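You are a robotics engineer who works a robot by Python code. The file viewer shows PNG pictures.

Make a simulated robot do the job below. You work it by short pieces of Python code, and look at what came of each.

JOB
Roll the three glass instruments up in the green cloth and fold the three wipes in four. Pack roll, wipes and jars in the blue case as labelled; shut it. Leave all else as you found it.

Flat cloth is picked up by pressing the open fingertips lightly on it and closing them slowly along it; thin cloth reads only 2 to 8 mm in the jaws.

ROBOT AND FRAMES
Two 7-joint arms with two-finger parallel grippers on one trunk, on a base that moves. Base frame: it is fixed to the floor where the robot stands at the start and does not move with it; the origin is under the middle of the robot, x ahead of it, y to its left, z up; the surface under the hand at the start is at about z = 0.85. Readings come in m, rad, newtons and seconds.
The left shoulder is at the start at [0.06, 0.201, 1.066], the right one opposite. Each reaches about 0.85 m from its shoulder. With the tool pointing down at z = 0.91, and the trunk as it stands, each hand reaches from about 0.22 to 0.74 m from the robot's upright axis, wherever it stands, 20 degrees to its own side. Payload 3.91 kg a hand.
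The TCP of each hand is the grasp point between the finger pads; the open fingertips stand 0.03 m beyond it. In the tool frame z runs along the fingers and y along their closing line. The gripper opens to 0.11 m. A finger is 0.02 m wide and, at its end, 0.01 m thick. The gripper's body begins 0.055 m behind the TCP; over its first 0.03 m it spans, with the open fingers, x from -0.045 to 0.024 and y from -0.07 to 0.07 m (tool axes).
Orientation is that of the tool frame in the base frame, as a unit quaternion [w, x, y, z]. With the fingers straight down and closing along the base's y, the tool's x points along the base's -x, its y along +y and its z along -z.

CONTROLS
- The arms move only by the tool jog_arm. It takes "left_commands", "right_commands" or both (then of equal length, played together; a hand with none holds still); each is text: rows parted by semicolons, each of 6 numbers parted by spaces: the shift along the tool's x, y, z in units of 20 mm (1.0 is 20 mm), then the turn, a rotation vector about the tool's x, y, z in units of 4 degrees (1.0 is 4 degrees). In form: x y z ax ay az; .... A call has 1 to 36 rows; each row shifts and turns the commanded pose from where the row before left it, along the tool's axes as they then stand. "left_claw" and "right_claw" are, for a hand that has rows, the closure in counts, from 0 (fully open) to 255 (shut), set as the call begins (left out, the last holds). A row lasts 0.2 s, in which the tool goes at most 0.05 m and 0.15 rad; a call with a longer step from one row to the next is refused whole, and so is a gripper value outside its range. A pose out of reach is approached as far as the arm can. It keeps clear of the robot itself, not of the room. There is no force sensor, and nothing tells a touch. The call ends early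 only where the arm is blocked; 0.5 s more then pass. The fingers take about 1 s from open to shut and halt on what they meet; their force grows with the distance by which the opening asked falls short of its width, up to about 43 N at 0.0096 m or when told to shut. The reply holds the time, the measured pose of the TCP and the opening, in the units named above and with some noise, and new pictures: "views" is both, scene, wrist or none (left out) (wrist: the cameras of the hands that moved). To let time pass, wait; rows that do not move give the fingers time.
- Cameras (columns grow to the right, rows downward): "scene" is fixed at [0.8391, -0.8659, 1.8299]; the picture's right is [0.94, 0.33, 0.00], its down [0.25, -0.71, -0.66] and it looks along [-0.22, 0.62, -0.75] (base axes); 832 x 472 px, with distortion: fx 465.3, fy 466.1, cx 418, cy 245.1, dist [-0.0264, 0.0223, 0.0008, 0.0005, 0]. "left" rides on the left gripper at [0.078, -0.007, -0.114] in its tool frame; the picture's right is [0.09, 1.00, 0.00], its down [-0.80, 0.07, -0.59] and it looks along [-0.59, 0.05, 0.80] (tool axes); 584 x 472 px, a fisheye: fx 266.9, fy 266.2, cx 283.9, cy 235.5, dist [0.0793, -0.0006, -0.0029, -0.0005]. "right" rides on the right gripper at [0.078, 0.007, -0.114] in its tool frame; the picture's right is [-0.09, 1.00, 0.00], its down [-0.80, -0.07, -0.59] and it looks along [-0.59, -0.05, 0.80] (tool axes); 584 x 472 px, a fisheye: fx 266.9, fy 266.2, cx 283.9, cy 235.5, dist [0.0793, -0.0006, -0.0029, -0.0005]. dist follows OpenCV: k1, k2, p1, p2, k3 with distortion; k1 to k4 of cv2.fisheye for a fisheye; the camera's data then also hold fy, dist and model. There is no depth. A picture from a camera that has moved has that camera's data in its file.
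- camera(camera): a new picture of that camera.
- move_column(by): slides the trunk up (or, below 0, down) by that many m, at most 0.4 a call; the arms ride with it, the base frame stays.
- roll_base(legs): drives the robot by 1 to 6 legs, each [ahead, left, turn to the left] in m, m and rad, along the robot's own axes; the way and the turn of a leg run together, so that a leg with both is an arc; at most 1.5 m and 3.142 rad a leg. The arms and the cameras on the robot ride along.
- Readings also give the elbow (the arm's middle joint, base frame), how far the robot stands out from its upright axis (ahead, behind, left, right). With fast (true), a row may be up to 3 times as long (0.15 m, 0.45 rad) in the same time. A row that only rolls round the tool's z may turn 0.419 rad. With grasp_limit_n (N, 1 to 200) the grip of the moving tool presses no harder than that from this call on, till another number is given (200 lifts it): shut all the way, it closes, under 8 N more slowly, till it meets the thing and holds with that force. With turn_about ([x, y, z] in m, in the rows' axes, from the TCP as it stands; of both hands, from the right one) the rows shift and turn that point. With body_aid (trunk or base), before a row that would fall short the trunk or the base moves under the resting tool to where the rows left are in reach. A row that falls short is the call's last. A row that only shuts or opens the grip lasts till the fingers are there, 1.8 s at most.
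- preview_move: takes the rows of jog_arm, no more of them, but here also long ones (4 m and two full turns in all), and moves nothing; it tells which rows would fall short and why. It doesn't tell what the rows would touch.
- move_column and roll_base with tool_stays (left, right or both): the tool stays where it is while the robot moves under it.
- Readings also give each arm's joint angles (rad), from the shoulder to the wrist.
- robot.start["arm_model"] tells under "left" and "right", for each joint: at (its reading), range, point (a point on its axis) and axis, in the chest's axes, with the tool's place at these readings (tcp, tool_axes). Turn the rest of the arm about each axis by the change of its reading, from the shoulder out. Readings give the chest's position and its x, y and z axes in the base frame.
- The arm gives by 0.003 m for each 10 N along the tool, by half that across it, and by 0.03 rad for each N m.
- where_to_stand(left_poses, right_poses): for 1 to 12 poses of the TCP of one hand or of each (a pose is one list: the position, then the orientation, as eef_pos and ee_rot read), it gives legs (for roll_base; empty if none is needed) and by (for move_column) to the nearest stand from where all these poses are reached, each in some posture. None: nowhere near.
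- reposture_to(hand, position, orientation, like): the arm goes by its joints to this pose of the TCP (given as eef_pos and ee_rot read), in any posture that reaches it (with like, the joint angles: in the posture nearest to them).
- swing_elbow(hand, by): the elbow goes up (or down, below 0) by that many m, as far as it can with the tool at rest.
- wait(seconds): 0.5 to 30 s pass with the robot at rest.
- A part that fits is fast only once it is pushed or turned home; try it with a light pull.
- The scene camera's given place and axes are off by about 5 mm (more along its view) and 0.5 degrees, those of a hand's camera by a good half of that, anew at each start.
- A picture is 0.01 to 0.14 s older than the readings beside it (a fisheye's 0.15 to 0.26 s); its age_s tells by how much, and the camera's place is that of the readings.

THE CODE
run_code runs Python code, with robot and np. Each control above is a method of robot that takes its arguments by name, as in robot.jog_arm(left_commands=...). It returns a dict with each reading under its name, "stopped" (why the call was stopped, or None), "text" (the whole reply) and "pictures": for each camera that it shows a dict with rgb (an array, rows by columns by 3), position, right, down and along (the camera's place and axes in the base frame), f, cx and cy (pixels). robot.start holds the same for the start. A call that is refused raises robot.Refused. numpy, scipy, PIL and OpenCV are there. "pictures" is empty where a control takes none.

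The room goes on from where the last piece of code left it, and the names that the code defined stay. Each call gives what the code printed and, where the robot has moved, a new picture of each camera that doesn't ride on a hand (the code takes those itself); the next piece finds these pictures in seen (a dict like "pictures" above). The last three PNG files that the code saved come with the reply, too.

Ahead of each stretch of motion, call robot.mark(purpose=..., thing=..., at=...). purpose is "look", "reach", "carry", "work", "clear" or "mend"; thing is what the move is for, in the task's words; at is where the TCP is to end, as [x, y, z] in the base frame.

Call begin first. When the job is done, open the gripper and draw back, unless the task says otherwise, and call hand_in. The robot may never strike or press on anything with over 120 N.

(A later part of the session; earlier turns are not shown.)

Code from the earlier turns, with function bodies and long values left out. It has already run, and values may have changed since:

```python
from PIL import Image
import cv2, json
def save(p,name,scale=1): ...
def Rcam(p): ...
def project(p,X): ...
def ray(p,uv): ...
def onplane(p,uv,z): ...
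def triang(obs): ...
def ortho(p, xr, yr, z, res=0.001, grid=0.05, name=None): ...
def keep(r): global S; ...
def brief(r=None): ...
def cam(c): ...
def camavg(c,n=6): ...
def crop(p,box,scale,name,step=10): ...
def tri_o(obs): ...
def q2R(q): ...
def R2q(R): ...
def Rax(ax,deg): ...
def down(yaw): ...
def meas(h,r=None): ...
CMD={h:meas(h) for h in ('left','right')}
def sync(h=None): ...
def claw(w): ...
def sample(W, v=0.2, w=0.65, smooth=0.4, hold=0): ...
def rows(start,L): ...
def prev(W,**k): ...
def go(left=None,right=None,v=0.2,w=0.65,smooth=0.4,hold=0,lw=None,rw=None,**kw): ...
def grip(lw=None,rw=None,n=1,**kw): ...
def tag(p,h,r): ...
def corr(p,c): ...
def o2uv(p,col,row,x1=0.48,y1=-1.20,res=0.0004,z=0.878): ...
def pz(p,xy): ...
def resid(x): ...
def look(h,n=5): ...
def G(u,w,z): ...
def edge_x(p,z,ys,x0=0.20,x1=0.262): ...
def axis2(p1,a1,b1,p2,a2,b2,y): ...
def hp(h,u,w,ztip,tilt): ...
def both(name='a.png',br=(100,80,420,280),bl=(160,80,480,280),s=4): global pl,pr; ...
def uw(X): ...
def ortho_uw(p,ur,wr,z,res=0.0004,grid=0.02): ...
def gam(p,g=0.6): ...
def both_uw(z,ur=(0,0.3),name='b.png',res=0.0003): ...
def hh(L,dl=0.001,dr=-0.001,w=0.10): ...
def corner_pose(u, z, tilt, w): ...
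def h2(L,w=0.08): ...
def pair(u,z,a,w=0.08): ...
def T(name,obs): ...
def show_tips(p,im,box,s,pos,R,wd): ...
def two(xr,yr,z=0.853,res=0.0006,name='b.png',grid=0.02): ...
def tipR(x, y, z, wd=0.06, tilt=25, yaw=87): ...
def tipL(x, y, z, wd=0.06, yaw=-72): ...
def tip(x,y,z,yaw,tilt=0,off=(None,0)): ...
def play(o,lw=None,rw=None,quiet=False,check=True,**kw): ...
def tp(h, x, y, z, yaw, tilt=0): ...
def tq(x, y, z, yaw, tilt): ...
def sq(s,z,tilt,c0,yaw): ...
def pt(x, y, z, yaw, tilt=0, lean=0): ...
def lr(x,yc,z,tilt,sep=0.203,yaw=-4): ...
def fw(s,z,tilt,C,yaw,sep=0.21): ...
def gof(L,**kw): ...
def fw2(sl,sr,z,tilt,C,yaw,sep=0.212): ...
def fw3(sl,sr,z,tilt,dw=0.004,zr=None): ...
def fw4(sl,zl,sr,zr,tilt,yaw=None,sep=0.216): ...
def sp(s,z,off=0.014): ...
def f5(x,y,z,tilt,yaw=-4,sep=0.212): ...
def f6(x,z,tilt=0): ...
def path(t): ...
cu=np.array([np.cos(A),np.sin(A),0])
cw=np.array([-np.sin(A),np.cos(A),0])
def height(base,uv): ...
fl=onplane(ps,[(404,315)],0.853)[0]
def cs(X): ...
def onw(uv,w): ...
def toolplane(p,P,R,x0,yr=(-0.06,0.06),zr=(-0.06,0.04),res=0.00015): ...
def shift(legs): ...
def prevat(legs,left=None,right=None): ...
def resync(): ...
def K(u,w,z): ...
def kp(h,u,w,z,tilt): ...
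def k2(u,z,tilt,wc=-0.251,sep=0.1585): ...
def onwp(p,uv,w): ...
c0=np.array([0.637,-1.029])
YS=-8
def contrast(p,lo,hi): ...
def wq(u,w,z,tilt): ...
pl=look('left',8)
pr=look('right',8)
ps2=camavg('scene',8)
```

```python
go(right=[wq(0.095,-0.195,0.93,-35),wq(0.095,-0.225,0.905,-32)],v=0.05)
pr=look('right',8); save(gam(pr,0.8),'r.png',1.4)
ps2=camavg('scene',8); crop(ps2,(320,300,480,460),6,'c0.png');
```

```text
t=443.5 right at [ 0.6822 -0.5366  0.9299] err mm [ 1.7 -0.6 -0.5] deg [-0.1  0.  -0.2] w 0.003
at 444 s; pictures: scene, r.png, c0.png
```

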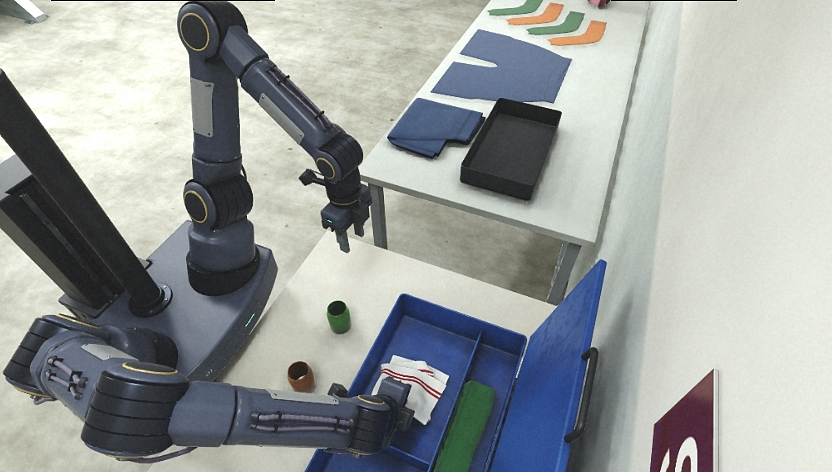

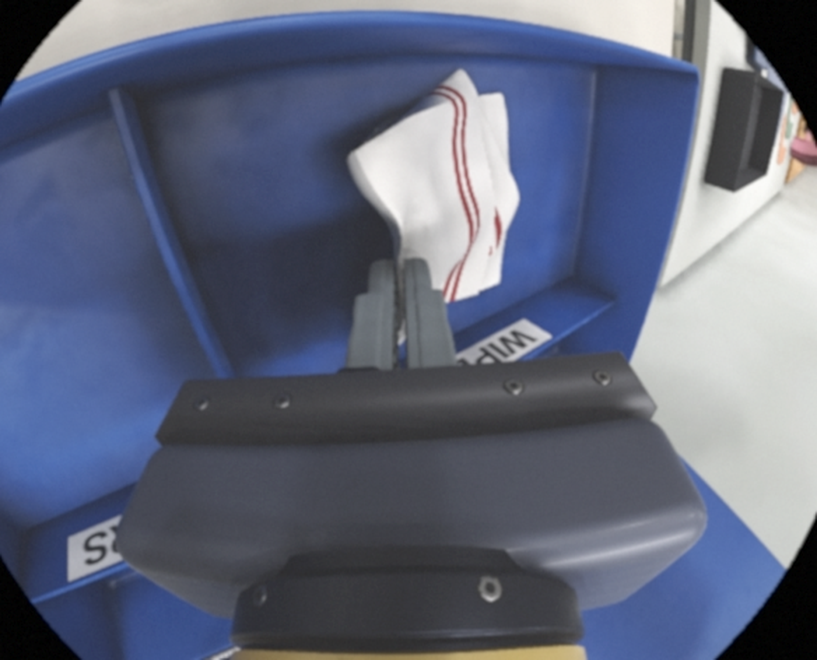

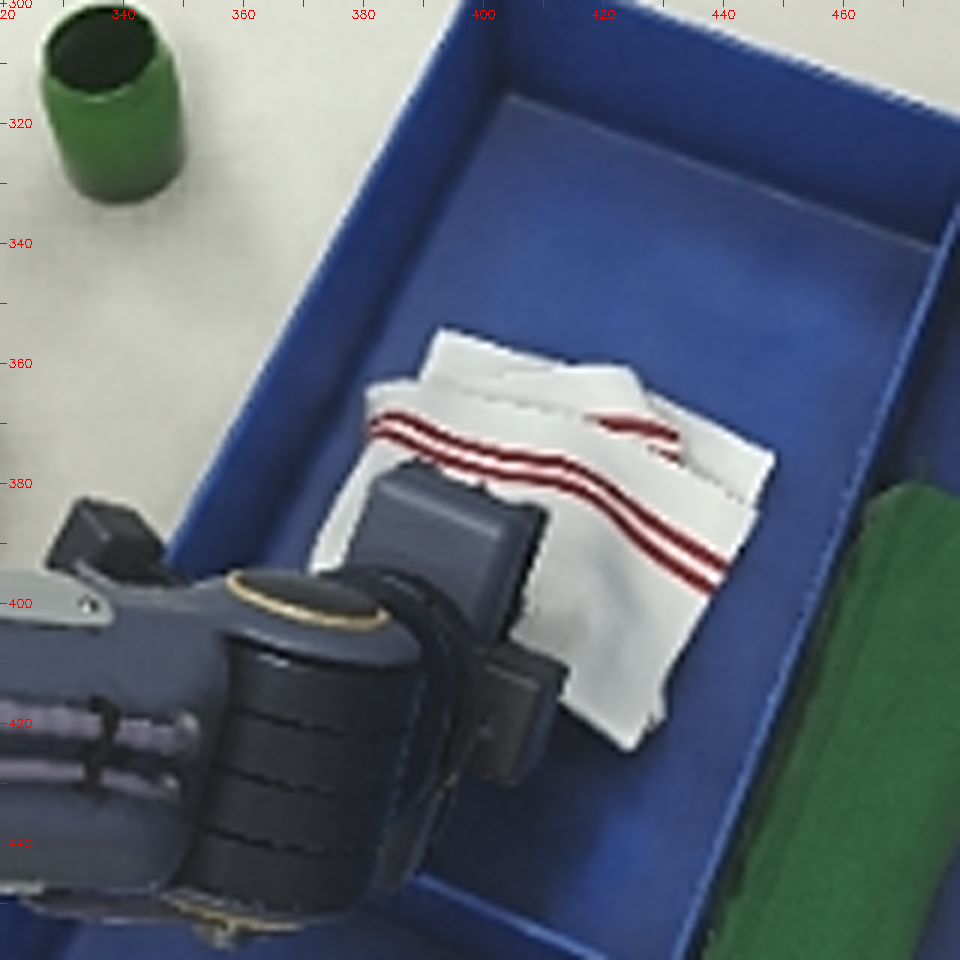

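```python
def orthoK(p,ur,wr,z,res=0.0004,grid=0.02):
    us=np.arange(ur[1],ur[0],-res); ws=np.arange(wr[1],wr[0],-res)
    Wg,Ug=np.meshgrid(ws,us)
    X=np.array([fl[0],fl[1],z])+Ug.ravel()[:,None]*cu+Wg.ravel()[:,None]*cw
    uv=project(p,X).astype(np.float32)
    im=np.ascontiguousarray(cv2.remap(p['rgb'],uv[:,0].reshape(Ug.shape),uv[:,1].reshape(Ug.shape),cv2.INTER_CUBIC))
    ov=im.copy()
    for g in np.arange(np.ceil(ur[0]/grid)*grid,ur[1],grid):
        r=int(round((ur[1]-g)/res)); cv2.line(ov,(0,r),(im.shape[1],r),(255,0,255),1)
    for g in np.arange(np.ceil(wr[0]/grid)*grid,wr[1],grid):
        c=int(round((wr[1]-g)/res)); cv2.line(ov,(c,0),(c,im.shape[0]),(255,0,255),1)
    im=cv2.addWeighted(im,0.78,ov,0.22,0)
    for g in np.arange(np.ceil(ur[0]/grid)*grid,ur[1],grid):
        r=int(round((ur[1]-g)/res)); cv2.putText(im,'%.2f'%g,(2,r-2),0,0.4,(255,255,0),1)
    for g in np.arange(np.ceil(wr[0]/grid)*grid,wr[1],grid):
        c=int(round((wr[1]-g)/res)); cv2.putText(im,'%.2f'%g,(c-18,11),0,0.36,(255,255,0),1)
    return im
Image.fromarray(np.hstack([orthoK(ps2,(-0.02,0.21),(-0.32,-0.04),0.858),orthoK(pr,(-0.02,0.21),(-0.32,-0.04),0.858)])).save('b.png')
crop(contrast(pr,90,245),(235,35,385,235),5,'c1.png');
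print(cs(pr['position']))
```

```text
[[ 0.0172 -0.2979  1.0319]]
at 444 s; pictures: b.png, c1.png
```

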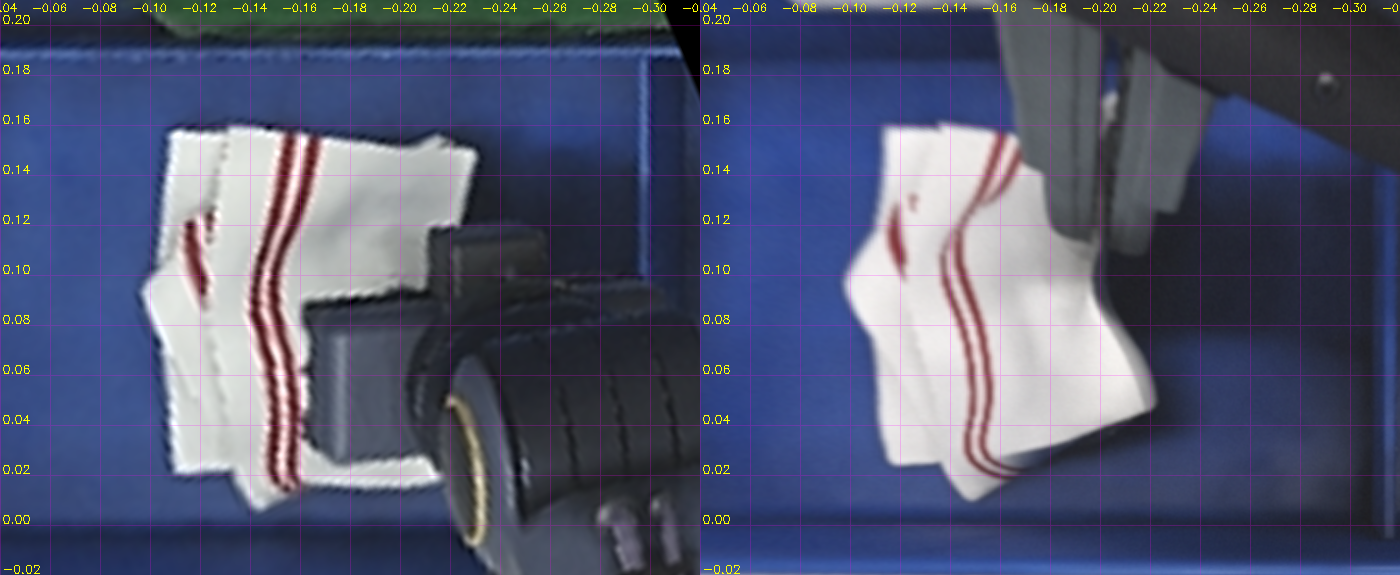

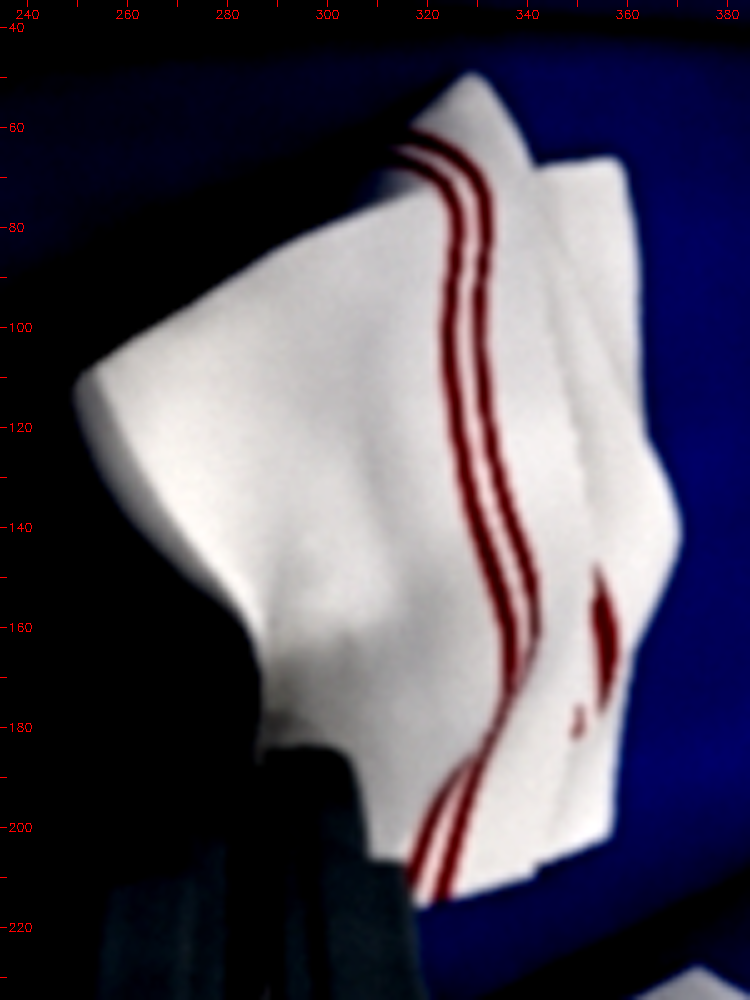

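```python
go(right=[wq(0.102,-0.255,0.888,-24),wq(0.106,-0.274,0.878,-14),wq(0.106,-0.262,0.868,-14)],v=0.04,w=0.4)
pr=look('right',8); save(gam(pr,0.8),'r0.png',1.2)
robot.mark(purpose='clear',thing='white wipe',at=list(wq(0.10,-0.25,0.96,-5)[0]))
grip(rw=0.018,quiet=True)
pr=look('right',8); save(gam(pr,0.8),'r.png',1.2)
ps2=camavg('scene',8); Image.fromarray(np.hstack([orthoK(ps2,(-0.02,0.21),(-0.33,-0.08),0.858),orthoK(pr,(-0.02,0.21),(-0.33,-0.08),0.858)])).save('b.png')
```

```text
t=446.1 right at [ 0.6913 -0.5659  0.8974] err mm [ 1.6 -0.9  0.3] deg [-0.3  0.1 -0.1] w 0.003
at 447 s; pictures: scene, r0.png, r.png, b.png
```

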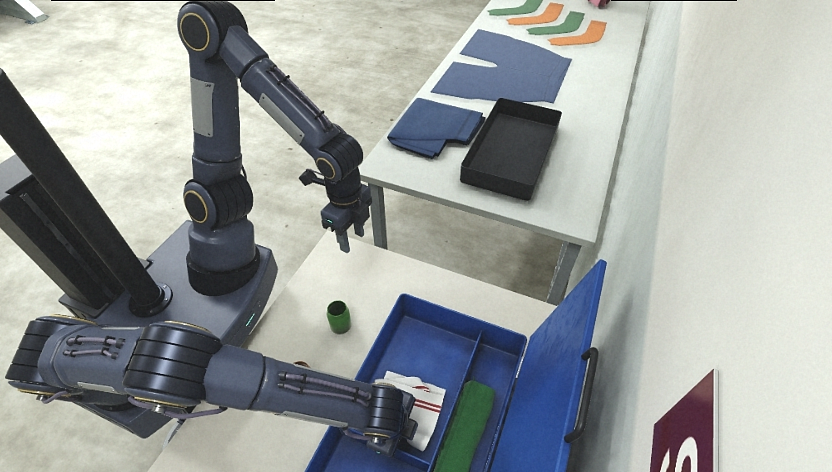

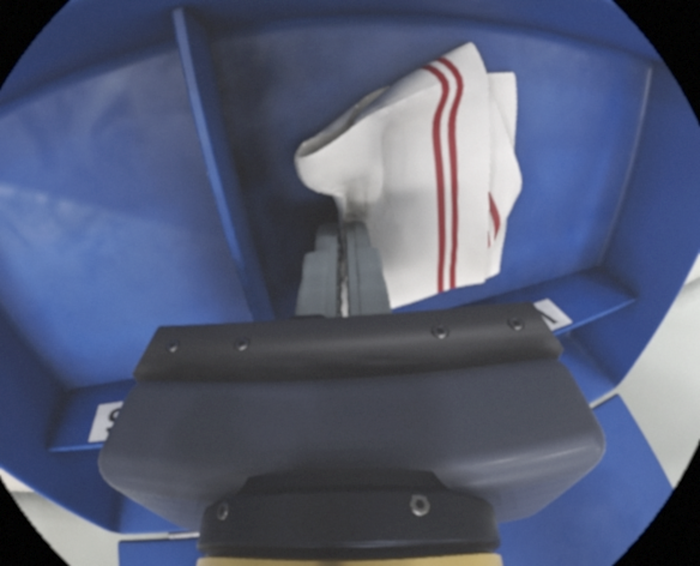

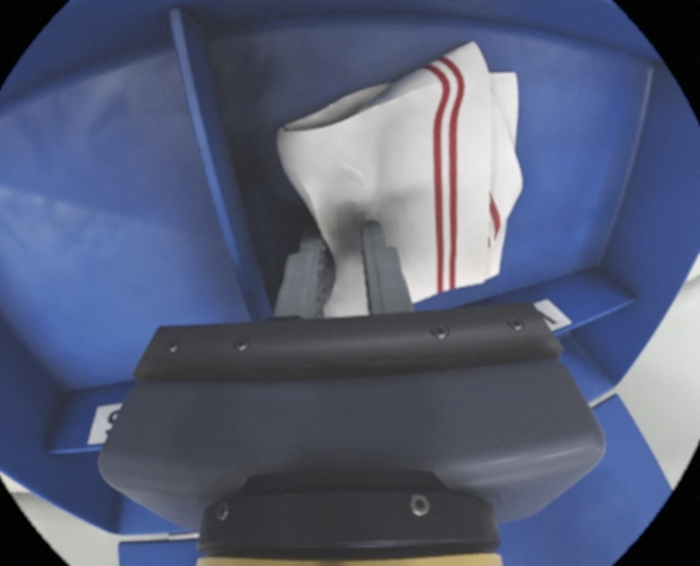

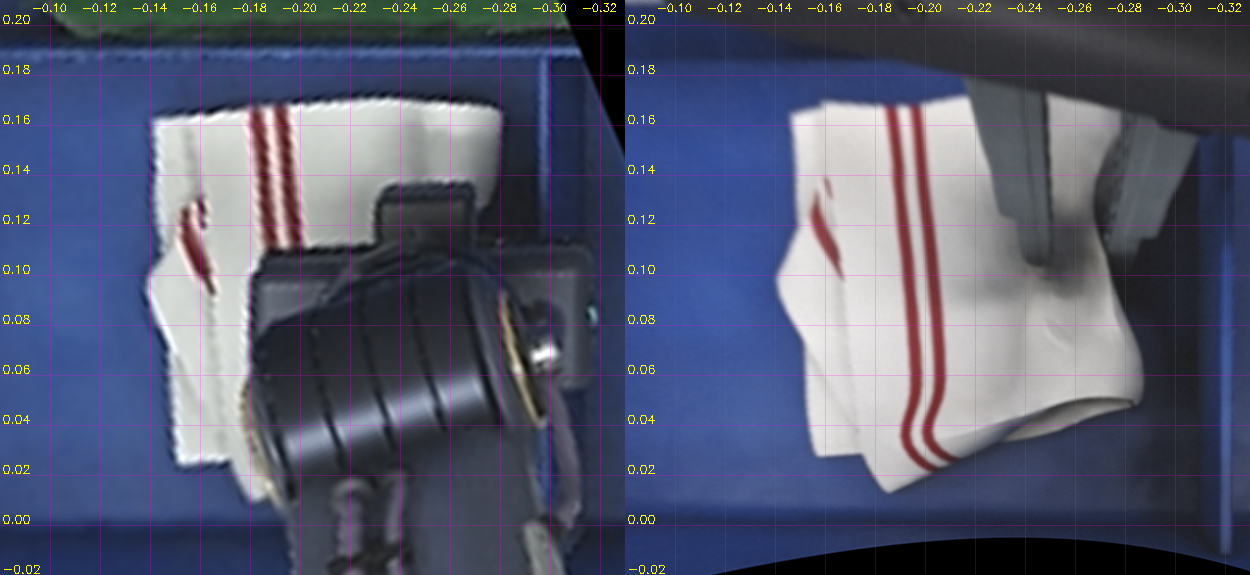

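```python
go(right=[wq(0.106,-0.268,0.895,-10),wq(0.10,-0.262,0.975,-4)],v=[0.06,0.12],quiet=True)
pr=look('right',8); crop(contrast(pr,60,250),(210,60,440,250),5,'r.png')
Image.fromarray(orthoK(pr,(-0.02,0.21),(-0.33,-0.08),0.86,0.0003)).save('b.png')
```

```text
at 449 s; pictures: scene, r.png, b.png
```

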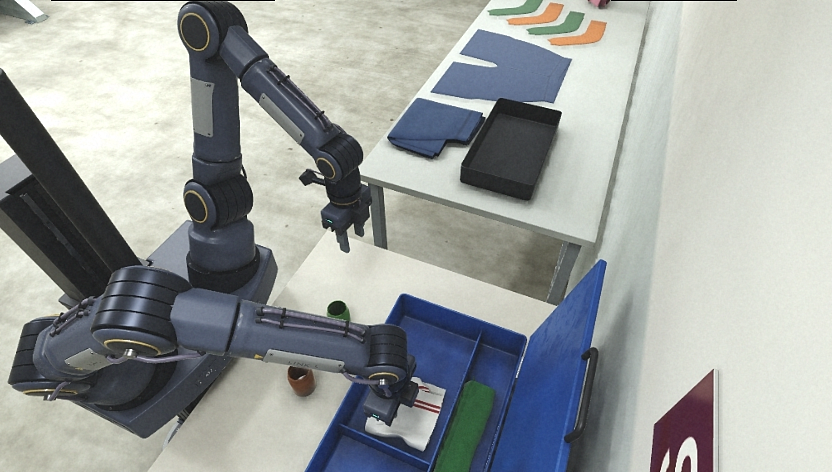

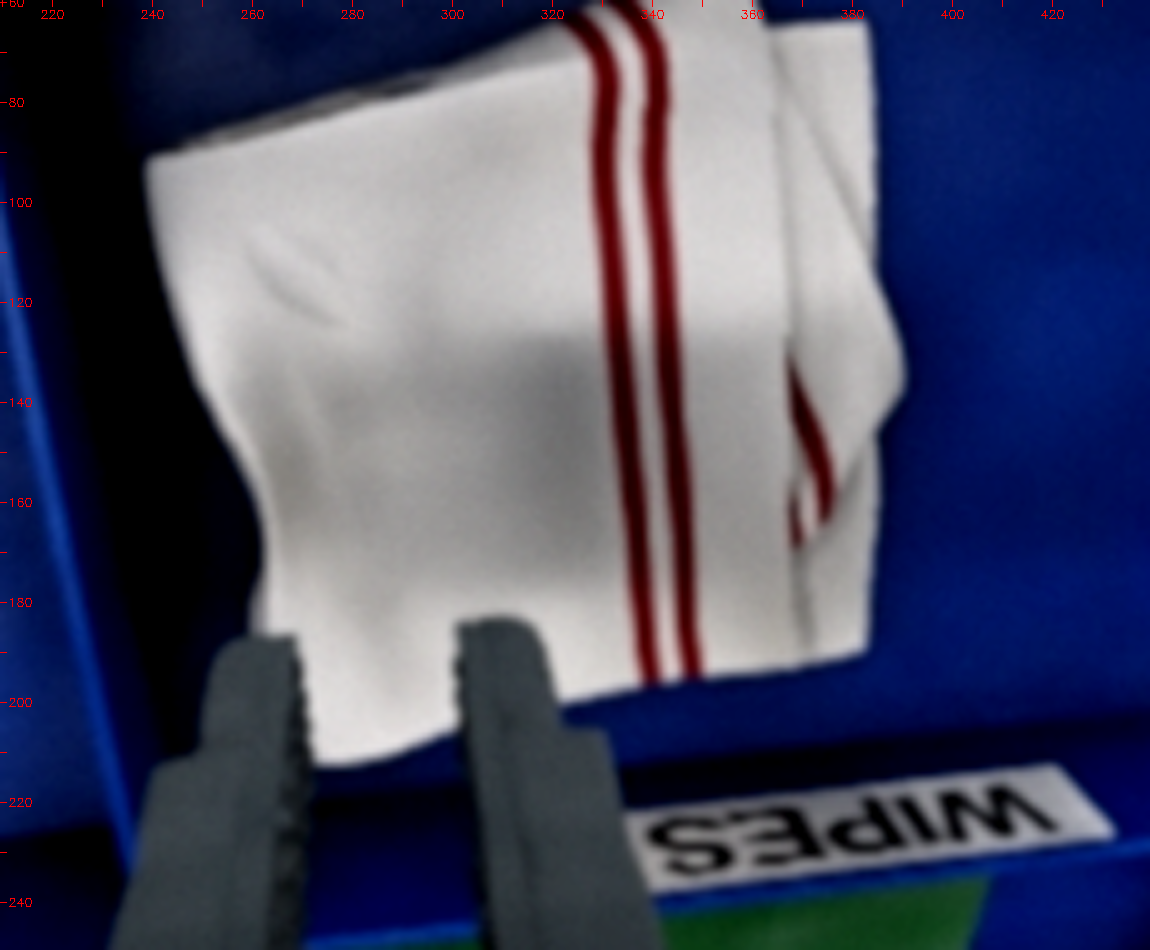

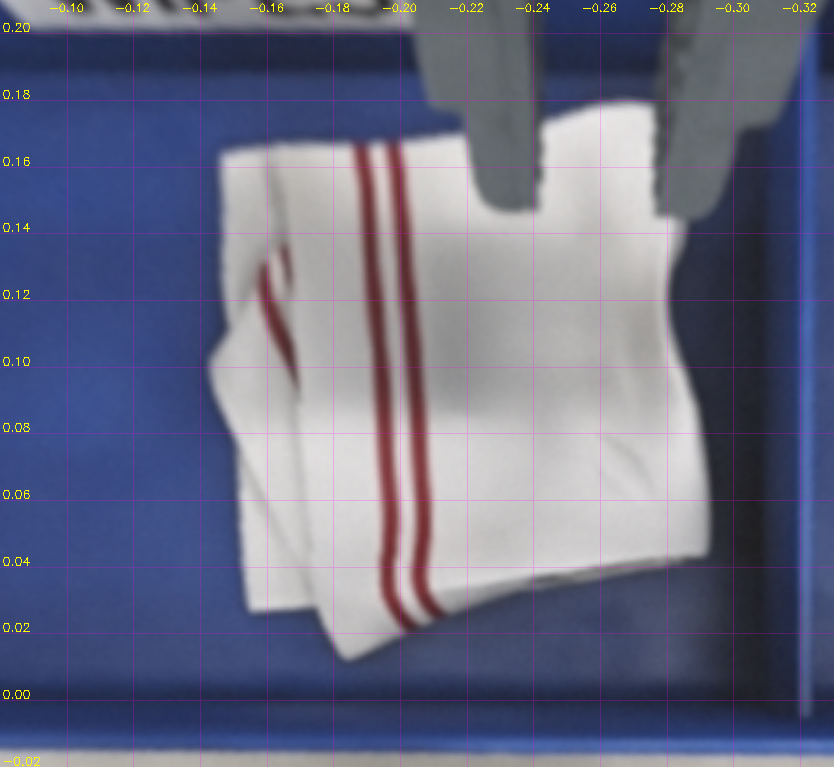

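```python
ps2=camavg('scene',10)
crop(contrast(ps2,40,250),(355,360,460,460),9,'c0.png'); crop(contrast(pr,40,250),(290,35,400,145),9,'c1.png')
PRw=pr
```

```text
at 449 s; pictures: c0.png, c1.png
```

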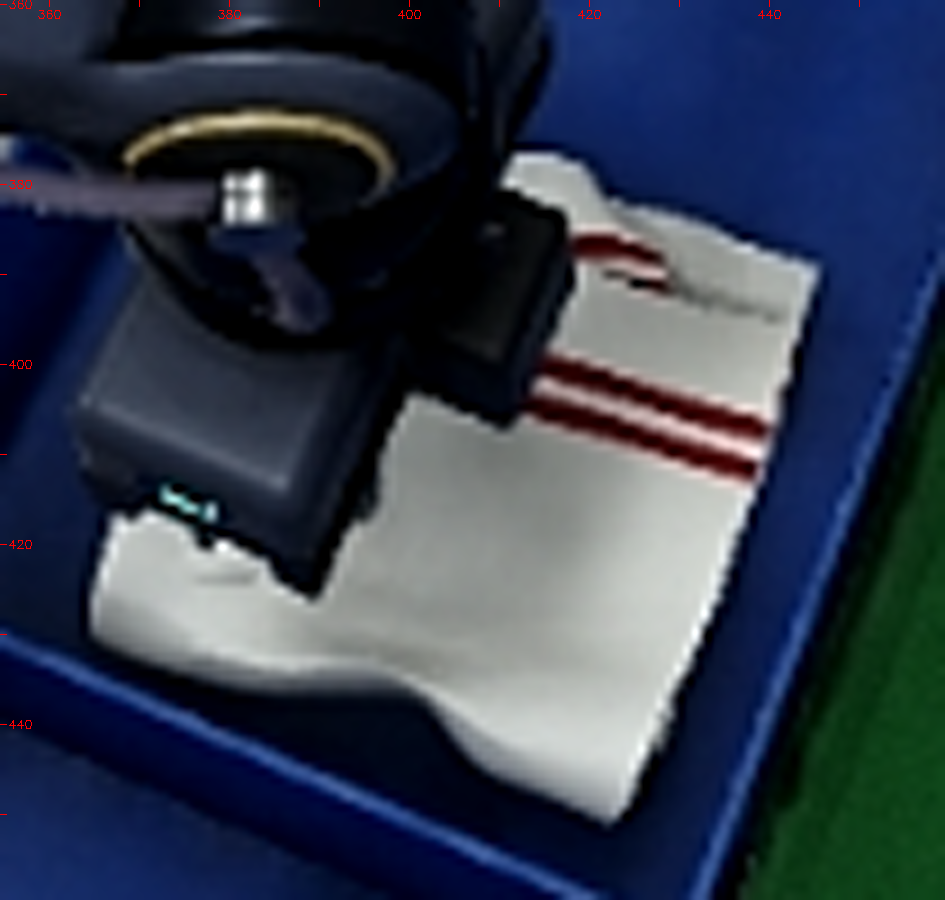

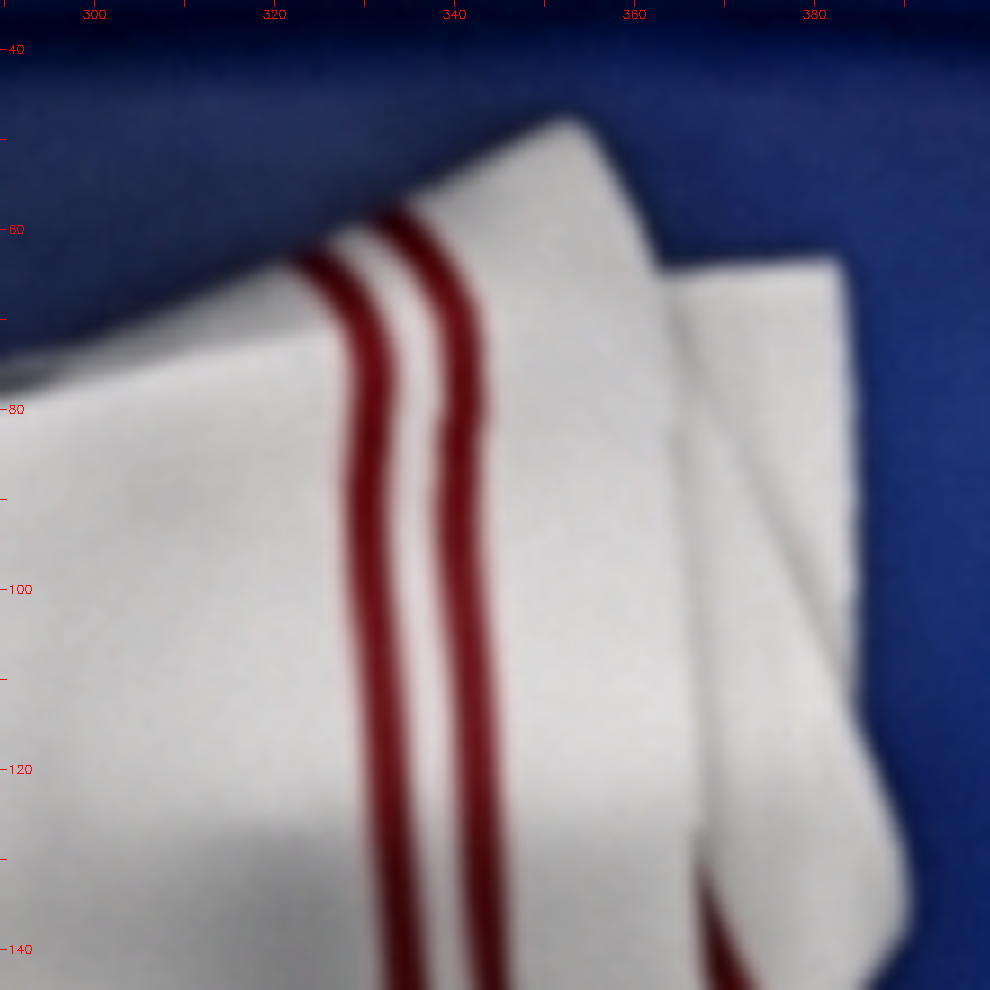

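```python
brief()
pr=look('right',8); Pp,Rr_=meas('right')
def on_tool_x(p,uv,P,R,x0):
    d=R.T@ray(p,[uv])[0]; o=R.T@(p['position']-P); t=(x0-o[0])/d[0]; return (o+t*d).round(4)
for uv in [(184/1.4,381/1.4),(620/1.4,352/1.4),(157/1.4,437/1.4),(655/1.4,410/1.4),(117/1.4,540/1.4),(706/1.4,510/1.4)]:
    print(on_tool_x(pr,uv,Pp,Rr_,0.024))
save(gam(pr,0.7),'r.png',1.4)
print(CMD['right'][0],meas('right')[0])
```

```text
stopped None | clock 448.8 | left_eef_pos [0.4793, -0.2704, 1.0804] | left_ee_rot [0.002, 0.101, 0.995, -0.001] | left_gripper_width 0.0435 | right_eef_pos [0.6854, -0.5598, 1.006] | right_ee_rot [0.001, 0.033, 0.999, 0.037] | right_gripper_width 0.018 | robot x, y, heading [0.1234, -0.5095, -0.068] | trunk travel left (down, up) [-0.579, 0.011] | 
[ 0.024  -0.0527 -0.0556]
[ 0.024   0.0531 -0.0555]
[ 0.024  -0.0515 -0.0735]
[ 0.024   0.0526 -0.0738]
[ 0.024  -0.049  -0.0977]
[ 0.024   0.0517 -0.0964]
[ 0.68402961 -0.55949373  1.00492692] [ 0.6854 -0.5598  1.006 ]
at 449 s; pictures: r.png
```

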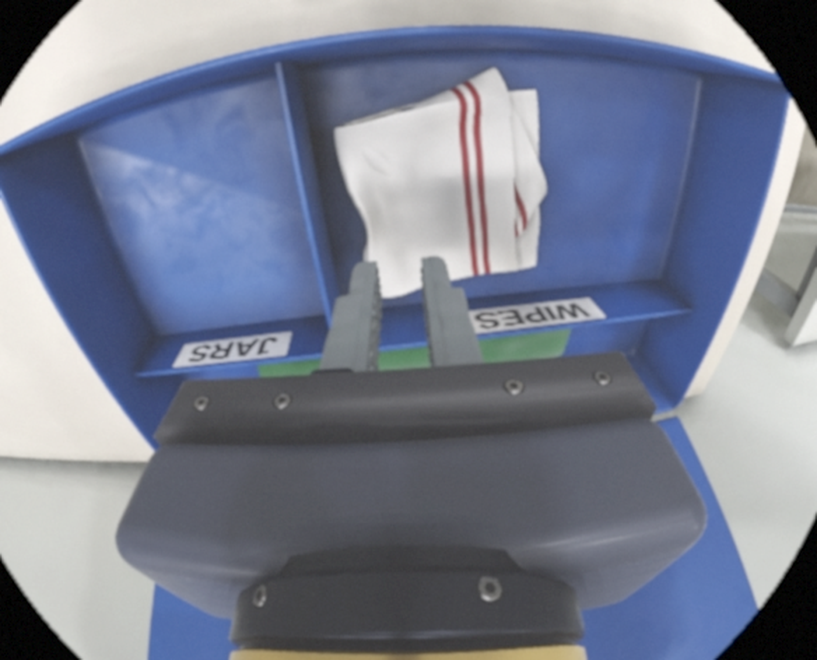

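```python
def kr(u,w,z,tilt=0): return kp('right',u,w,z,tilt)
robot.mark(purpose='mend',thing='white wipe',at=list(kr(0.062,-0.156,0.856)[0]))
go(right=[((K(0.075,-0.19,0.985)),down(50)),kr(0.064,-0.157,0.915),kr(0.0625,-0.156,0.872)],v=[0.12,0.1,0.05],w=0.7,rw=0.032,grasp_limit_n=25)
pr=look('right',8); save(contrast(pr,40,250),'r.png',1.6)
Image.fromarray(orthoK(contrast(pr,60,250),(-0.01,0.19),(-0.25,-0.11),0.857,0.00025,0.01)).save('b.png')
```

```text
t=452.7 right at [ 0.6553 -0.4494  0.9013] err mm [ 1.8 -0.2 -0.7] deg [-0.3 -0.2  0.3] w 0.032
at 453 s; pictures: scene, r.png, b.png
```

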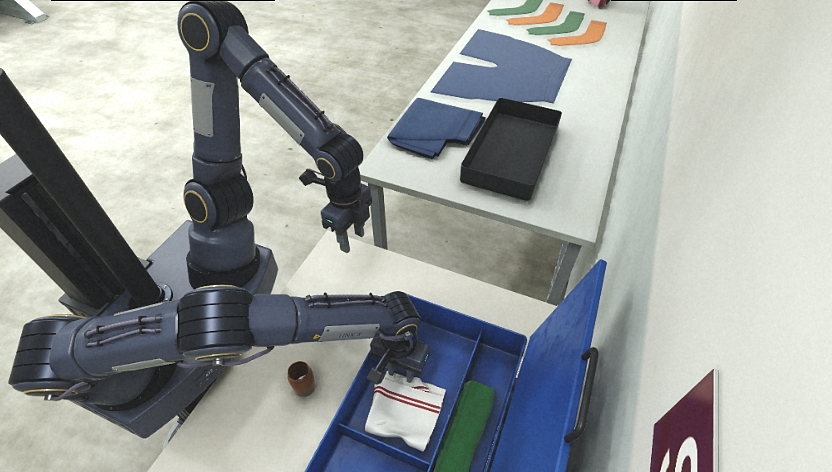

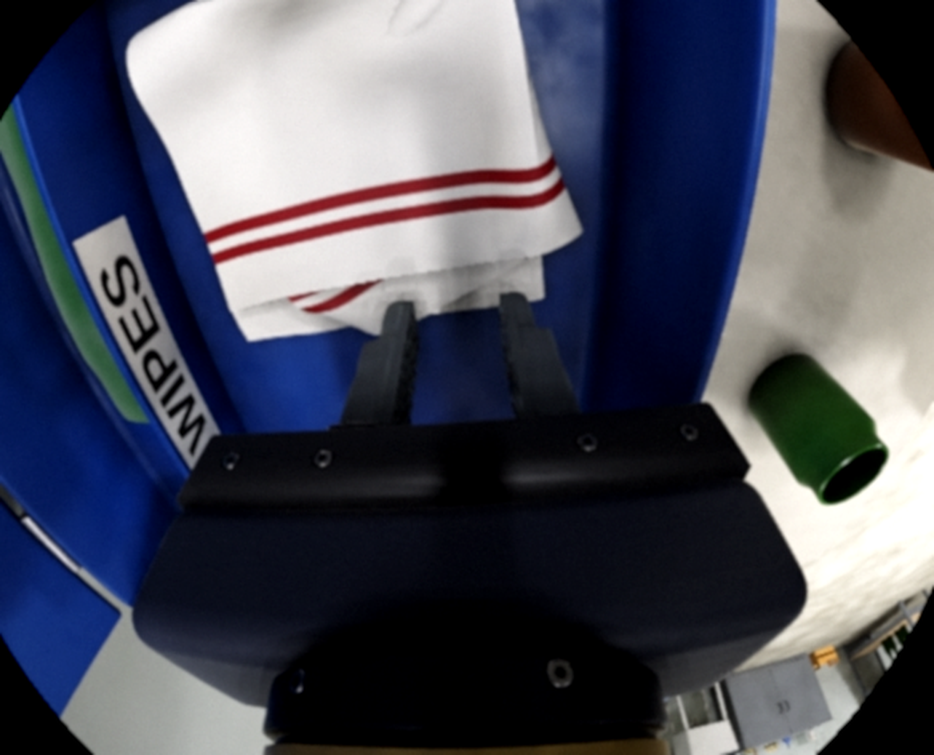

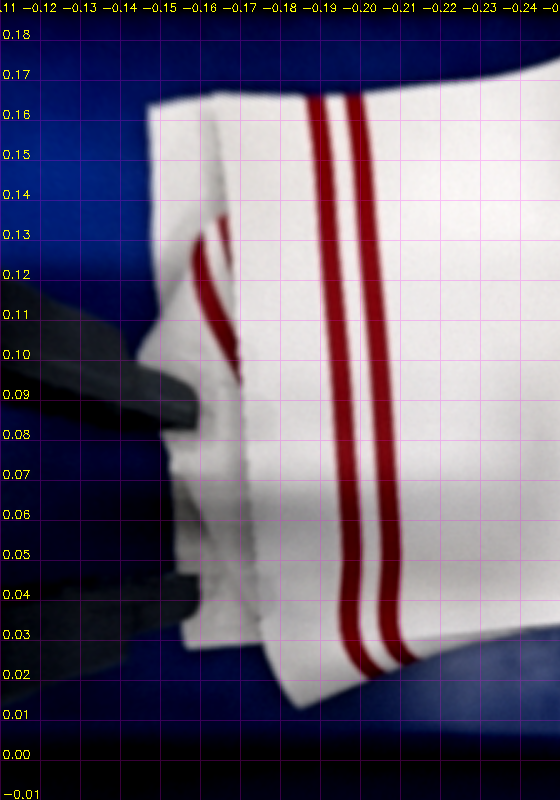

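```python
go(right=[kr(0.0605,-0.1575,0.862),kr(0.0605,-0.1575,0.8545)],v=[0.04,0.02],smooth=0.2)
pr=look('right',8); crop(contrast(pr,60,250),(120,80,400,260),4,'r.png');
```

```text
t=453.8 right at [ 0.6533 -0.4507  0.8877] err mm [ 1.9 -0.1  3.2] deg [-0.3 -0.3  0.3] w 0.032
at 454 s; pictures: scene, r.png
```

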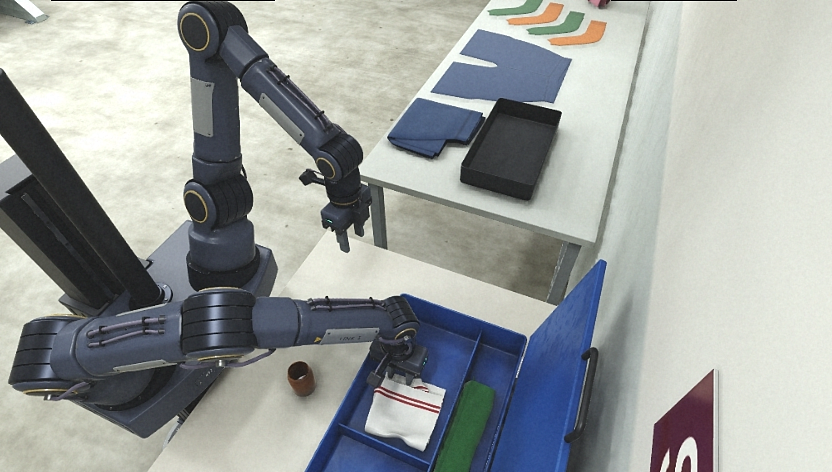

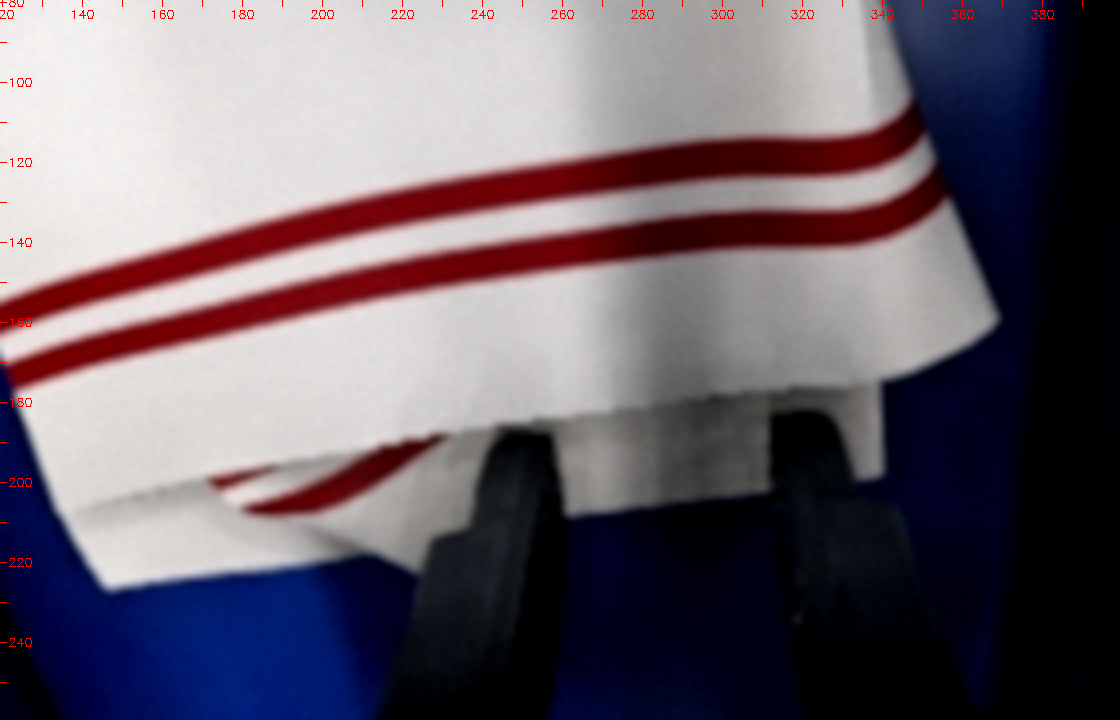

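```python
def spread(g,yaw,tilt,z,pin=(0.0395,-0.1575)):
    d=np.array([np.cos(np.radians(yaw)),np.sin(np.radians(yaw))]); c=np.array(pin)+d*(g/2+0.005)
    R=Rax([0,0,1],yaw)@kr(0,0,0,tilt)[1]
    return (K(c[0],c[1],z)-0.03*R[:,2],R)
go(right=[spread(0.032,1.0,2,0.8548)],smooth=0.2,quiet=True)
ims=[]
for g,yaw,t in [(0.043,2.5,1.6),(0.054,3.5,1.3)]:
    go(right=[spread(g,yaw,t,0.8548)],v=0.03,smooth=0.2,rw=g)
    pr=look('right',5); ims.append(crop(contrast(pr,60,250),(120,100,420,250),4,None))
Image.fromarray(np.vstack(ims)).save('r.png')
```

```text
t=455.5 right at [ 0.6585 -0.4497  0.8879] err mm [2.4 0.1 3.1] deg [-0.4  0.1  0.5] w 0.0428
t=456.4 right at [ 0.663  -0.4495  0.888 ] err mm [ 1.2 -0.2  3.2] deg [-0.1  0.1  0.3] w 0.0537
at 456 s; pictures: scene, r.png
```

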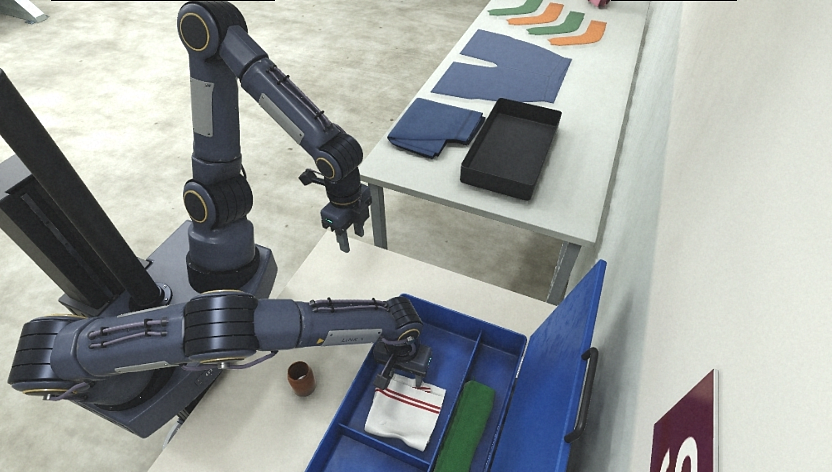

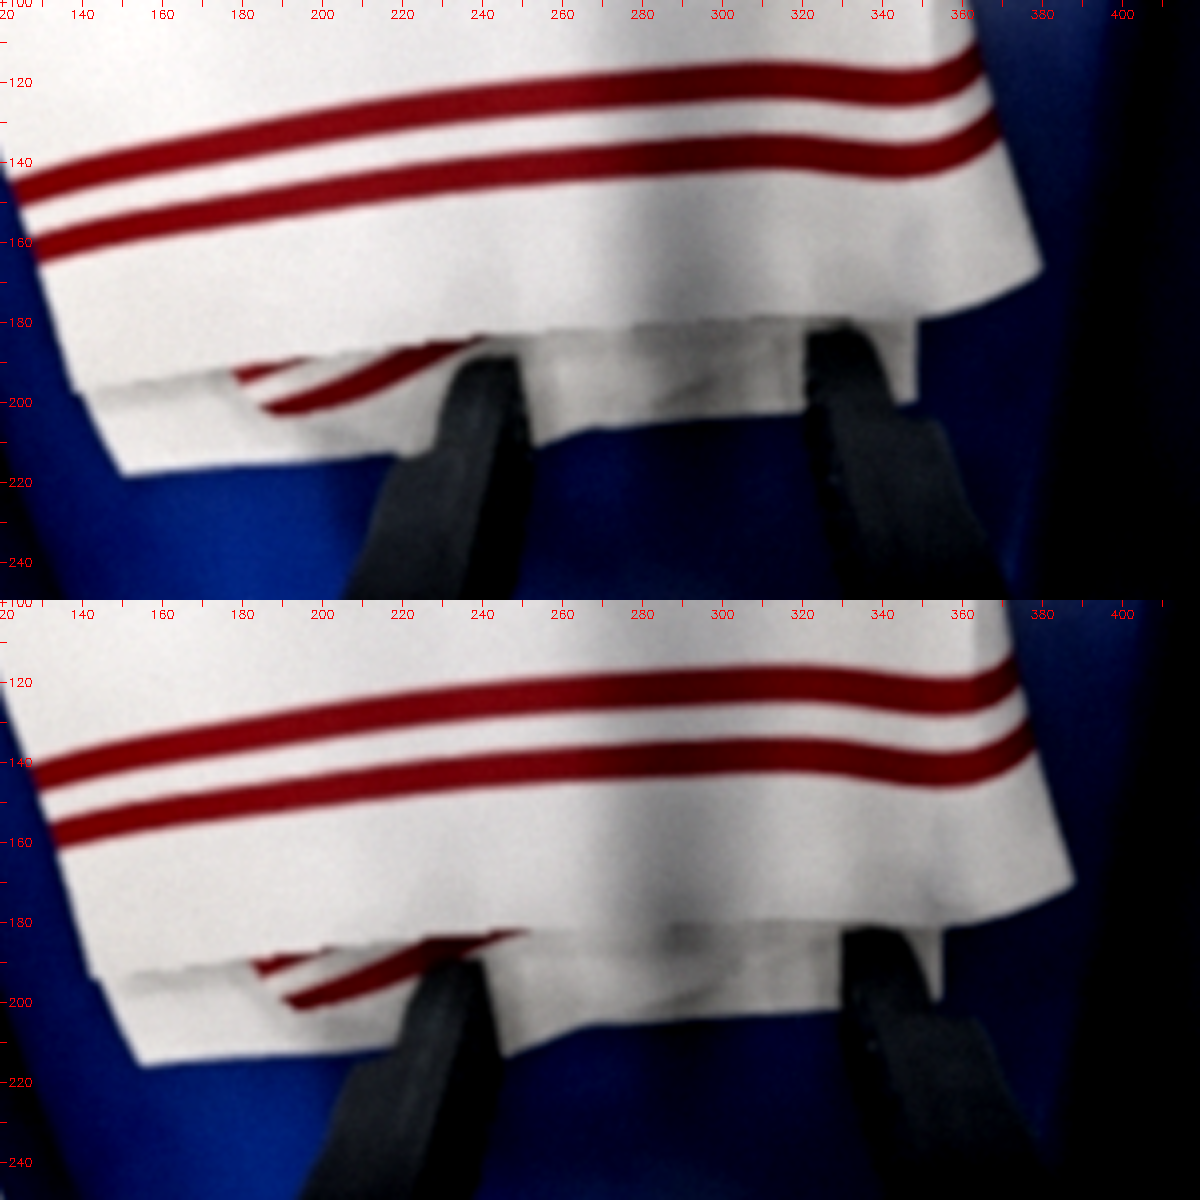

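```python
a=orthoK(contrast(pr,60,250),(-0.01,0.19),(-0.22,-0.12),0.857,0.00025,0.01)
go(right=[spread(0.054,3.5,-0.2,0.8545)],smooth=0.2)
go(right=[spread(0.066,4,-0.1,0.8545)],v=0.03,smooth=0.2,rw=0.066)
pr=look('right',5); crop(contrast(pr,60,250),(120,100,420,250),4,'r.png')
Image.fromarray(np.hstack([a,orthoK(contrast(pr,60,250),(-0.01,0.19),(-0.22,-0.12),0.857,0.00025,0.01)])).save('b.png')
```

```text
t=457.1 right at [ 0.6637 -0.4494  0.8881] err mm [ 1.2 -0.1  3.6] deg [-0.2 -0.2  0.2] w 0.0535
t=458.3 right at [ 0.67   -0.4486  0.8878] err mm [1.5 0.4 3.3] deg [-0.3 -0.4  0.6] w 0.065
at 458 s; pictures: scene, r.png, b.png
```

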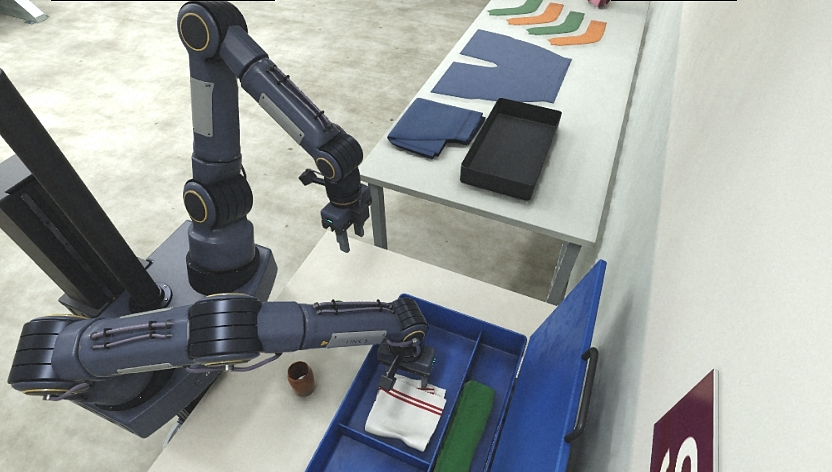

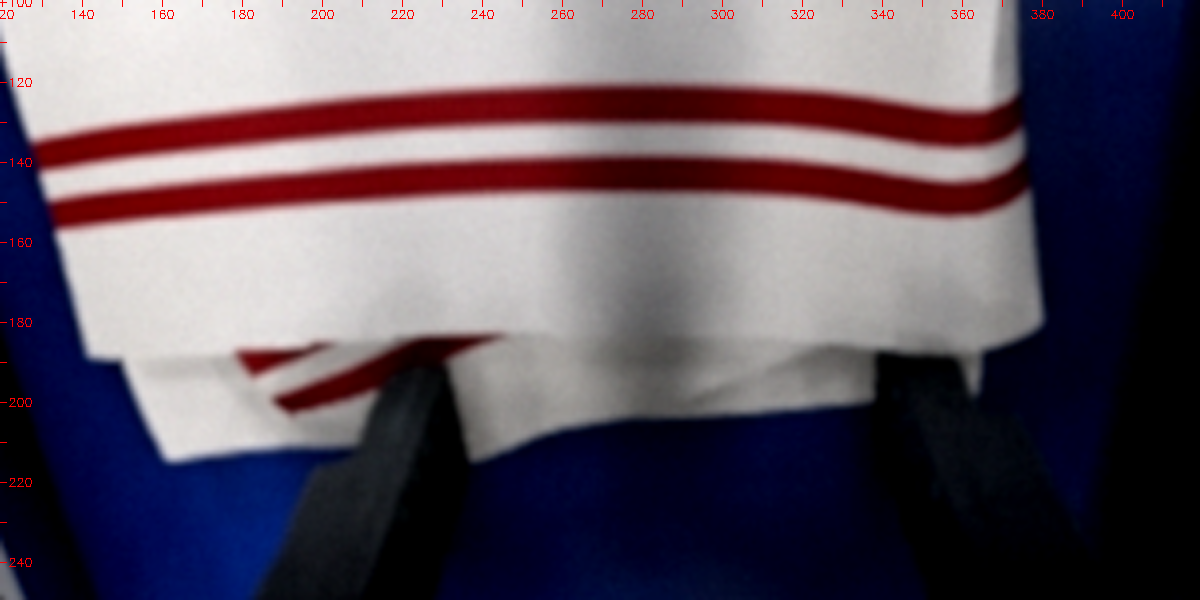

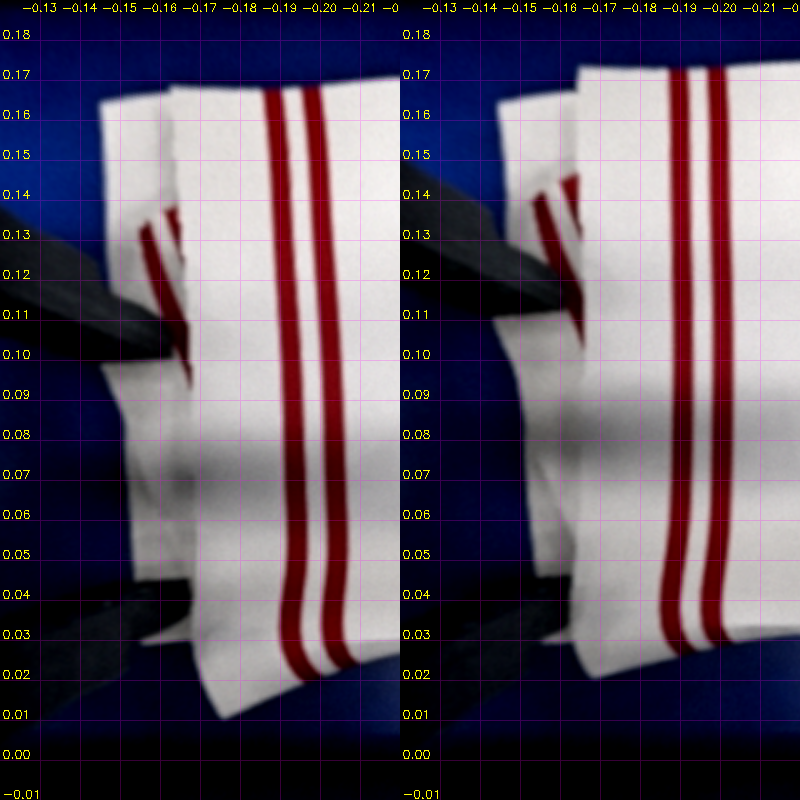

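```python
ims=[]
for g,yaw in [(0.076,4.5),(0.086,5)]:
    go(right=[spread(g,yaw,-0.1,0.8546)],v=0.03,smooth=0.2,rw=g)
    pr=look('right',5); ims.append(orthoK(contrast(pr,60,250),(-0.01,0.2),(-0.24,-0.12),0.857,0.00025,0.01))
crop(contrast(pr,60,250),(120,100,420,250),4,'r.png')
Image.fromarray(np.hstack(ims)).save('b.png')
```

```text
t=459.2 right at [ 0.6747 -0.4481  0.8878] err mm [1.2 0.5 3.2] deg [-0.3 -0.4  0.3] w 0.0757
t=460.1 right at [ 0.6797 -0.4476  0.8875] err mm [1.2 0.5 2.9] deg [-0.2 -0.8  0.3] w 0.0855
at 460 s; pictures: scene, r.png, b.png
```

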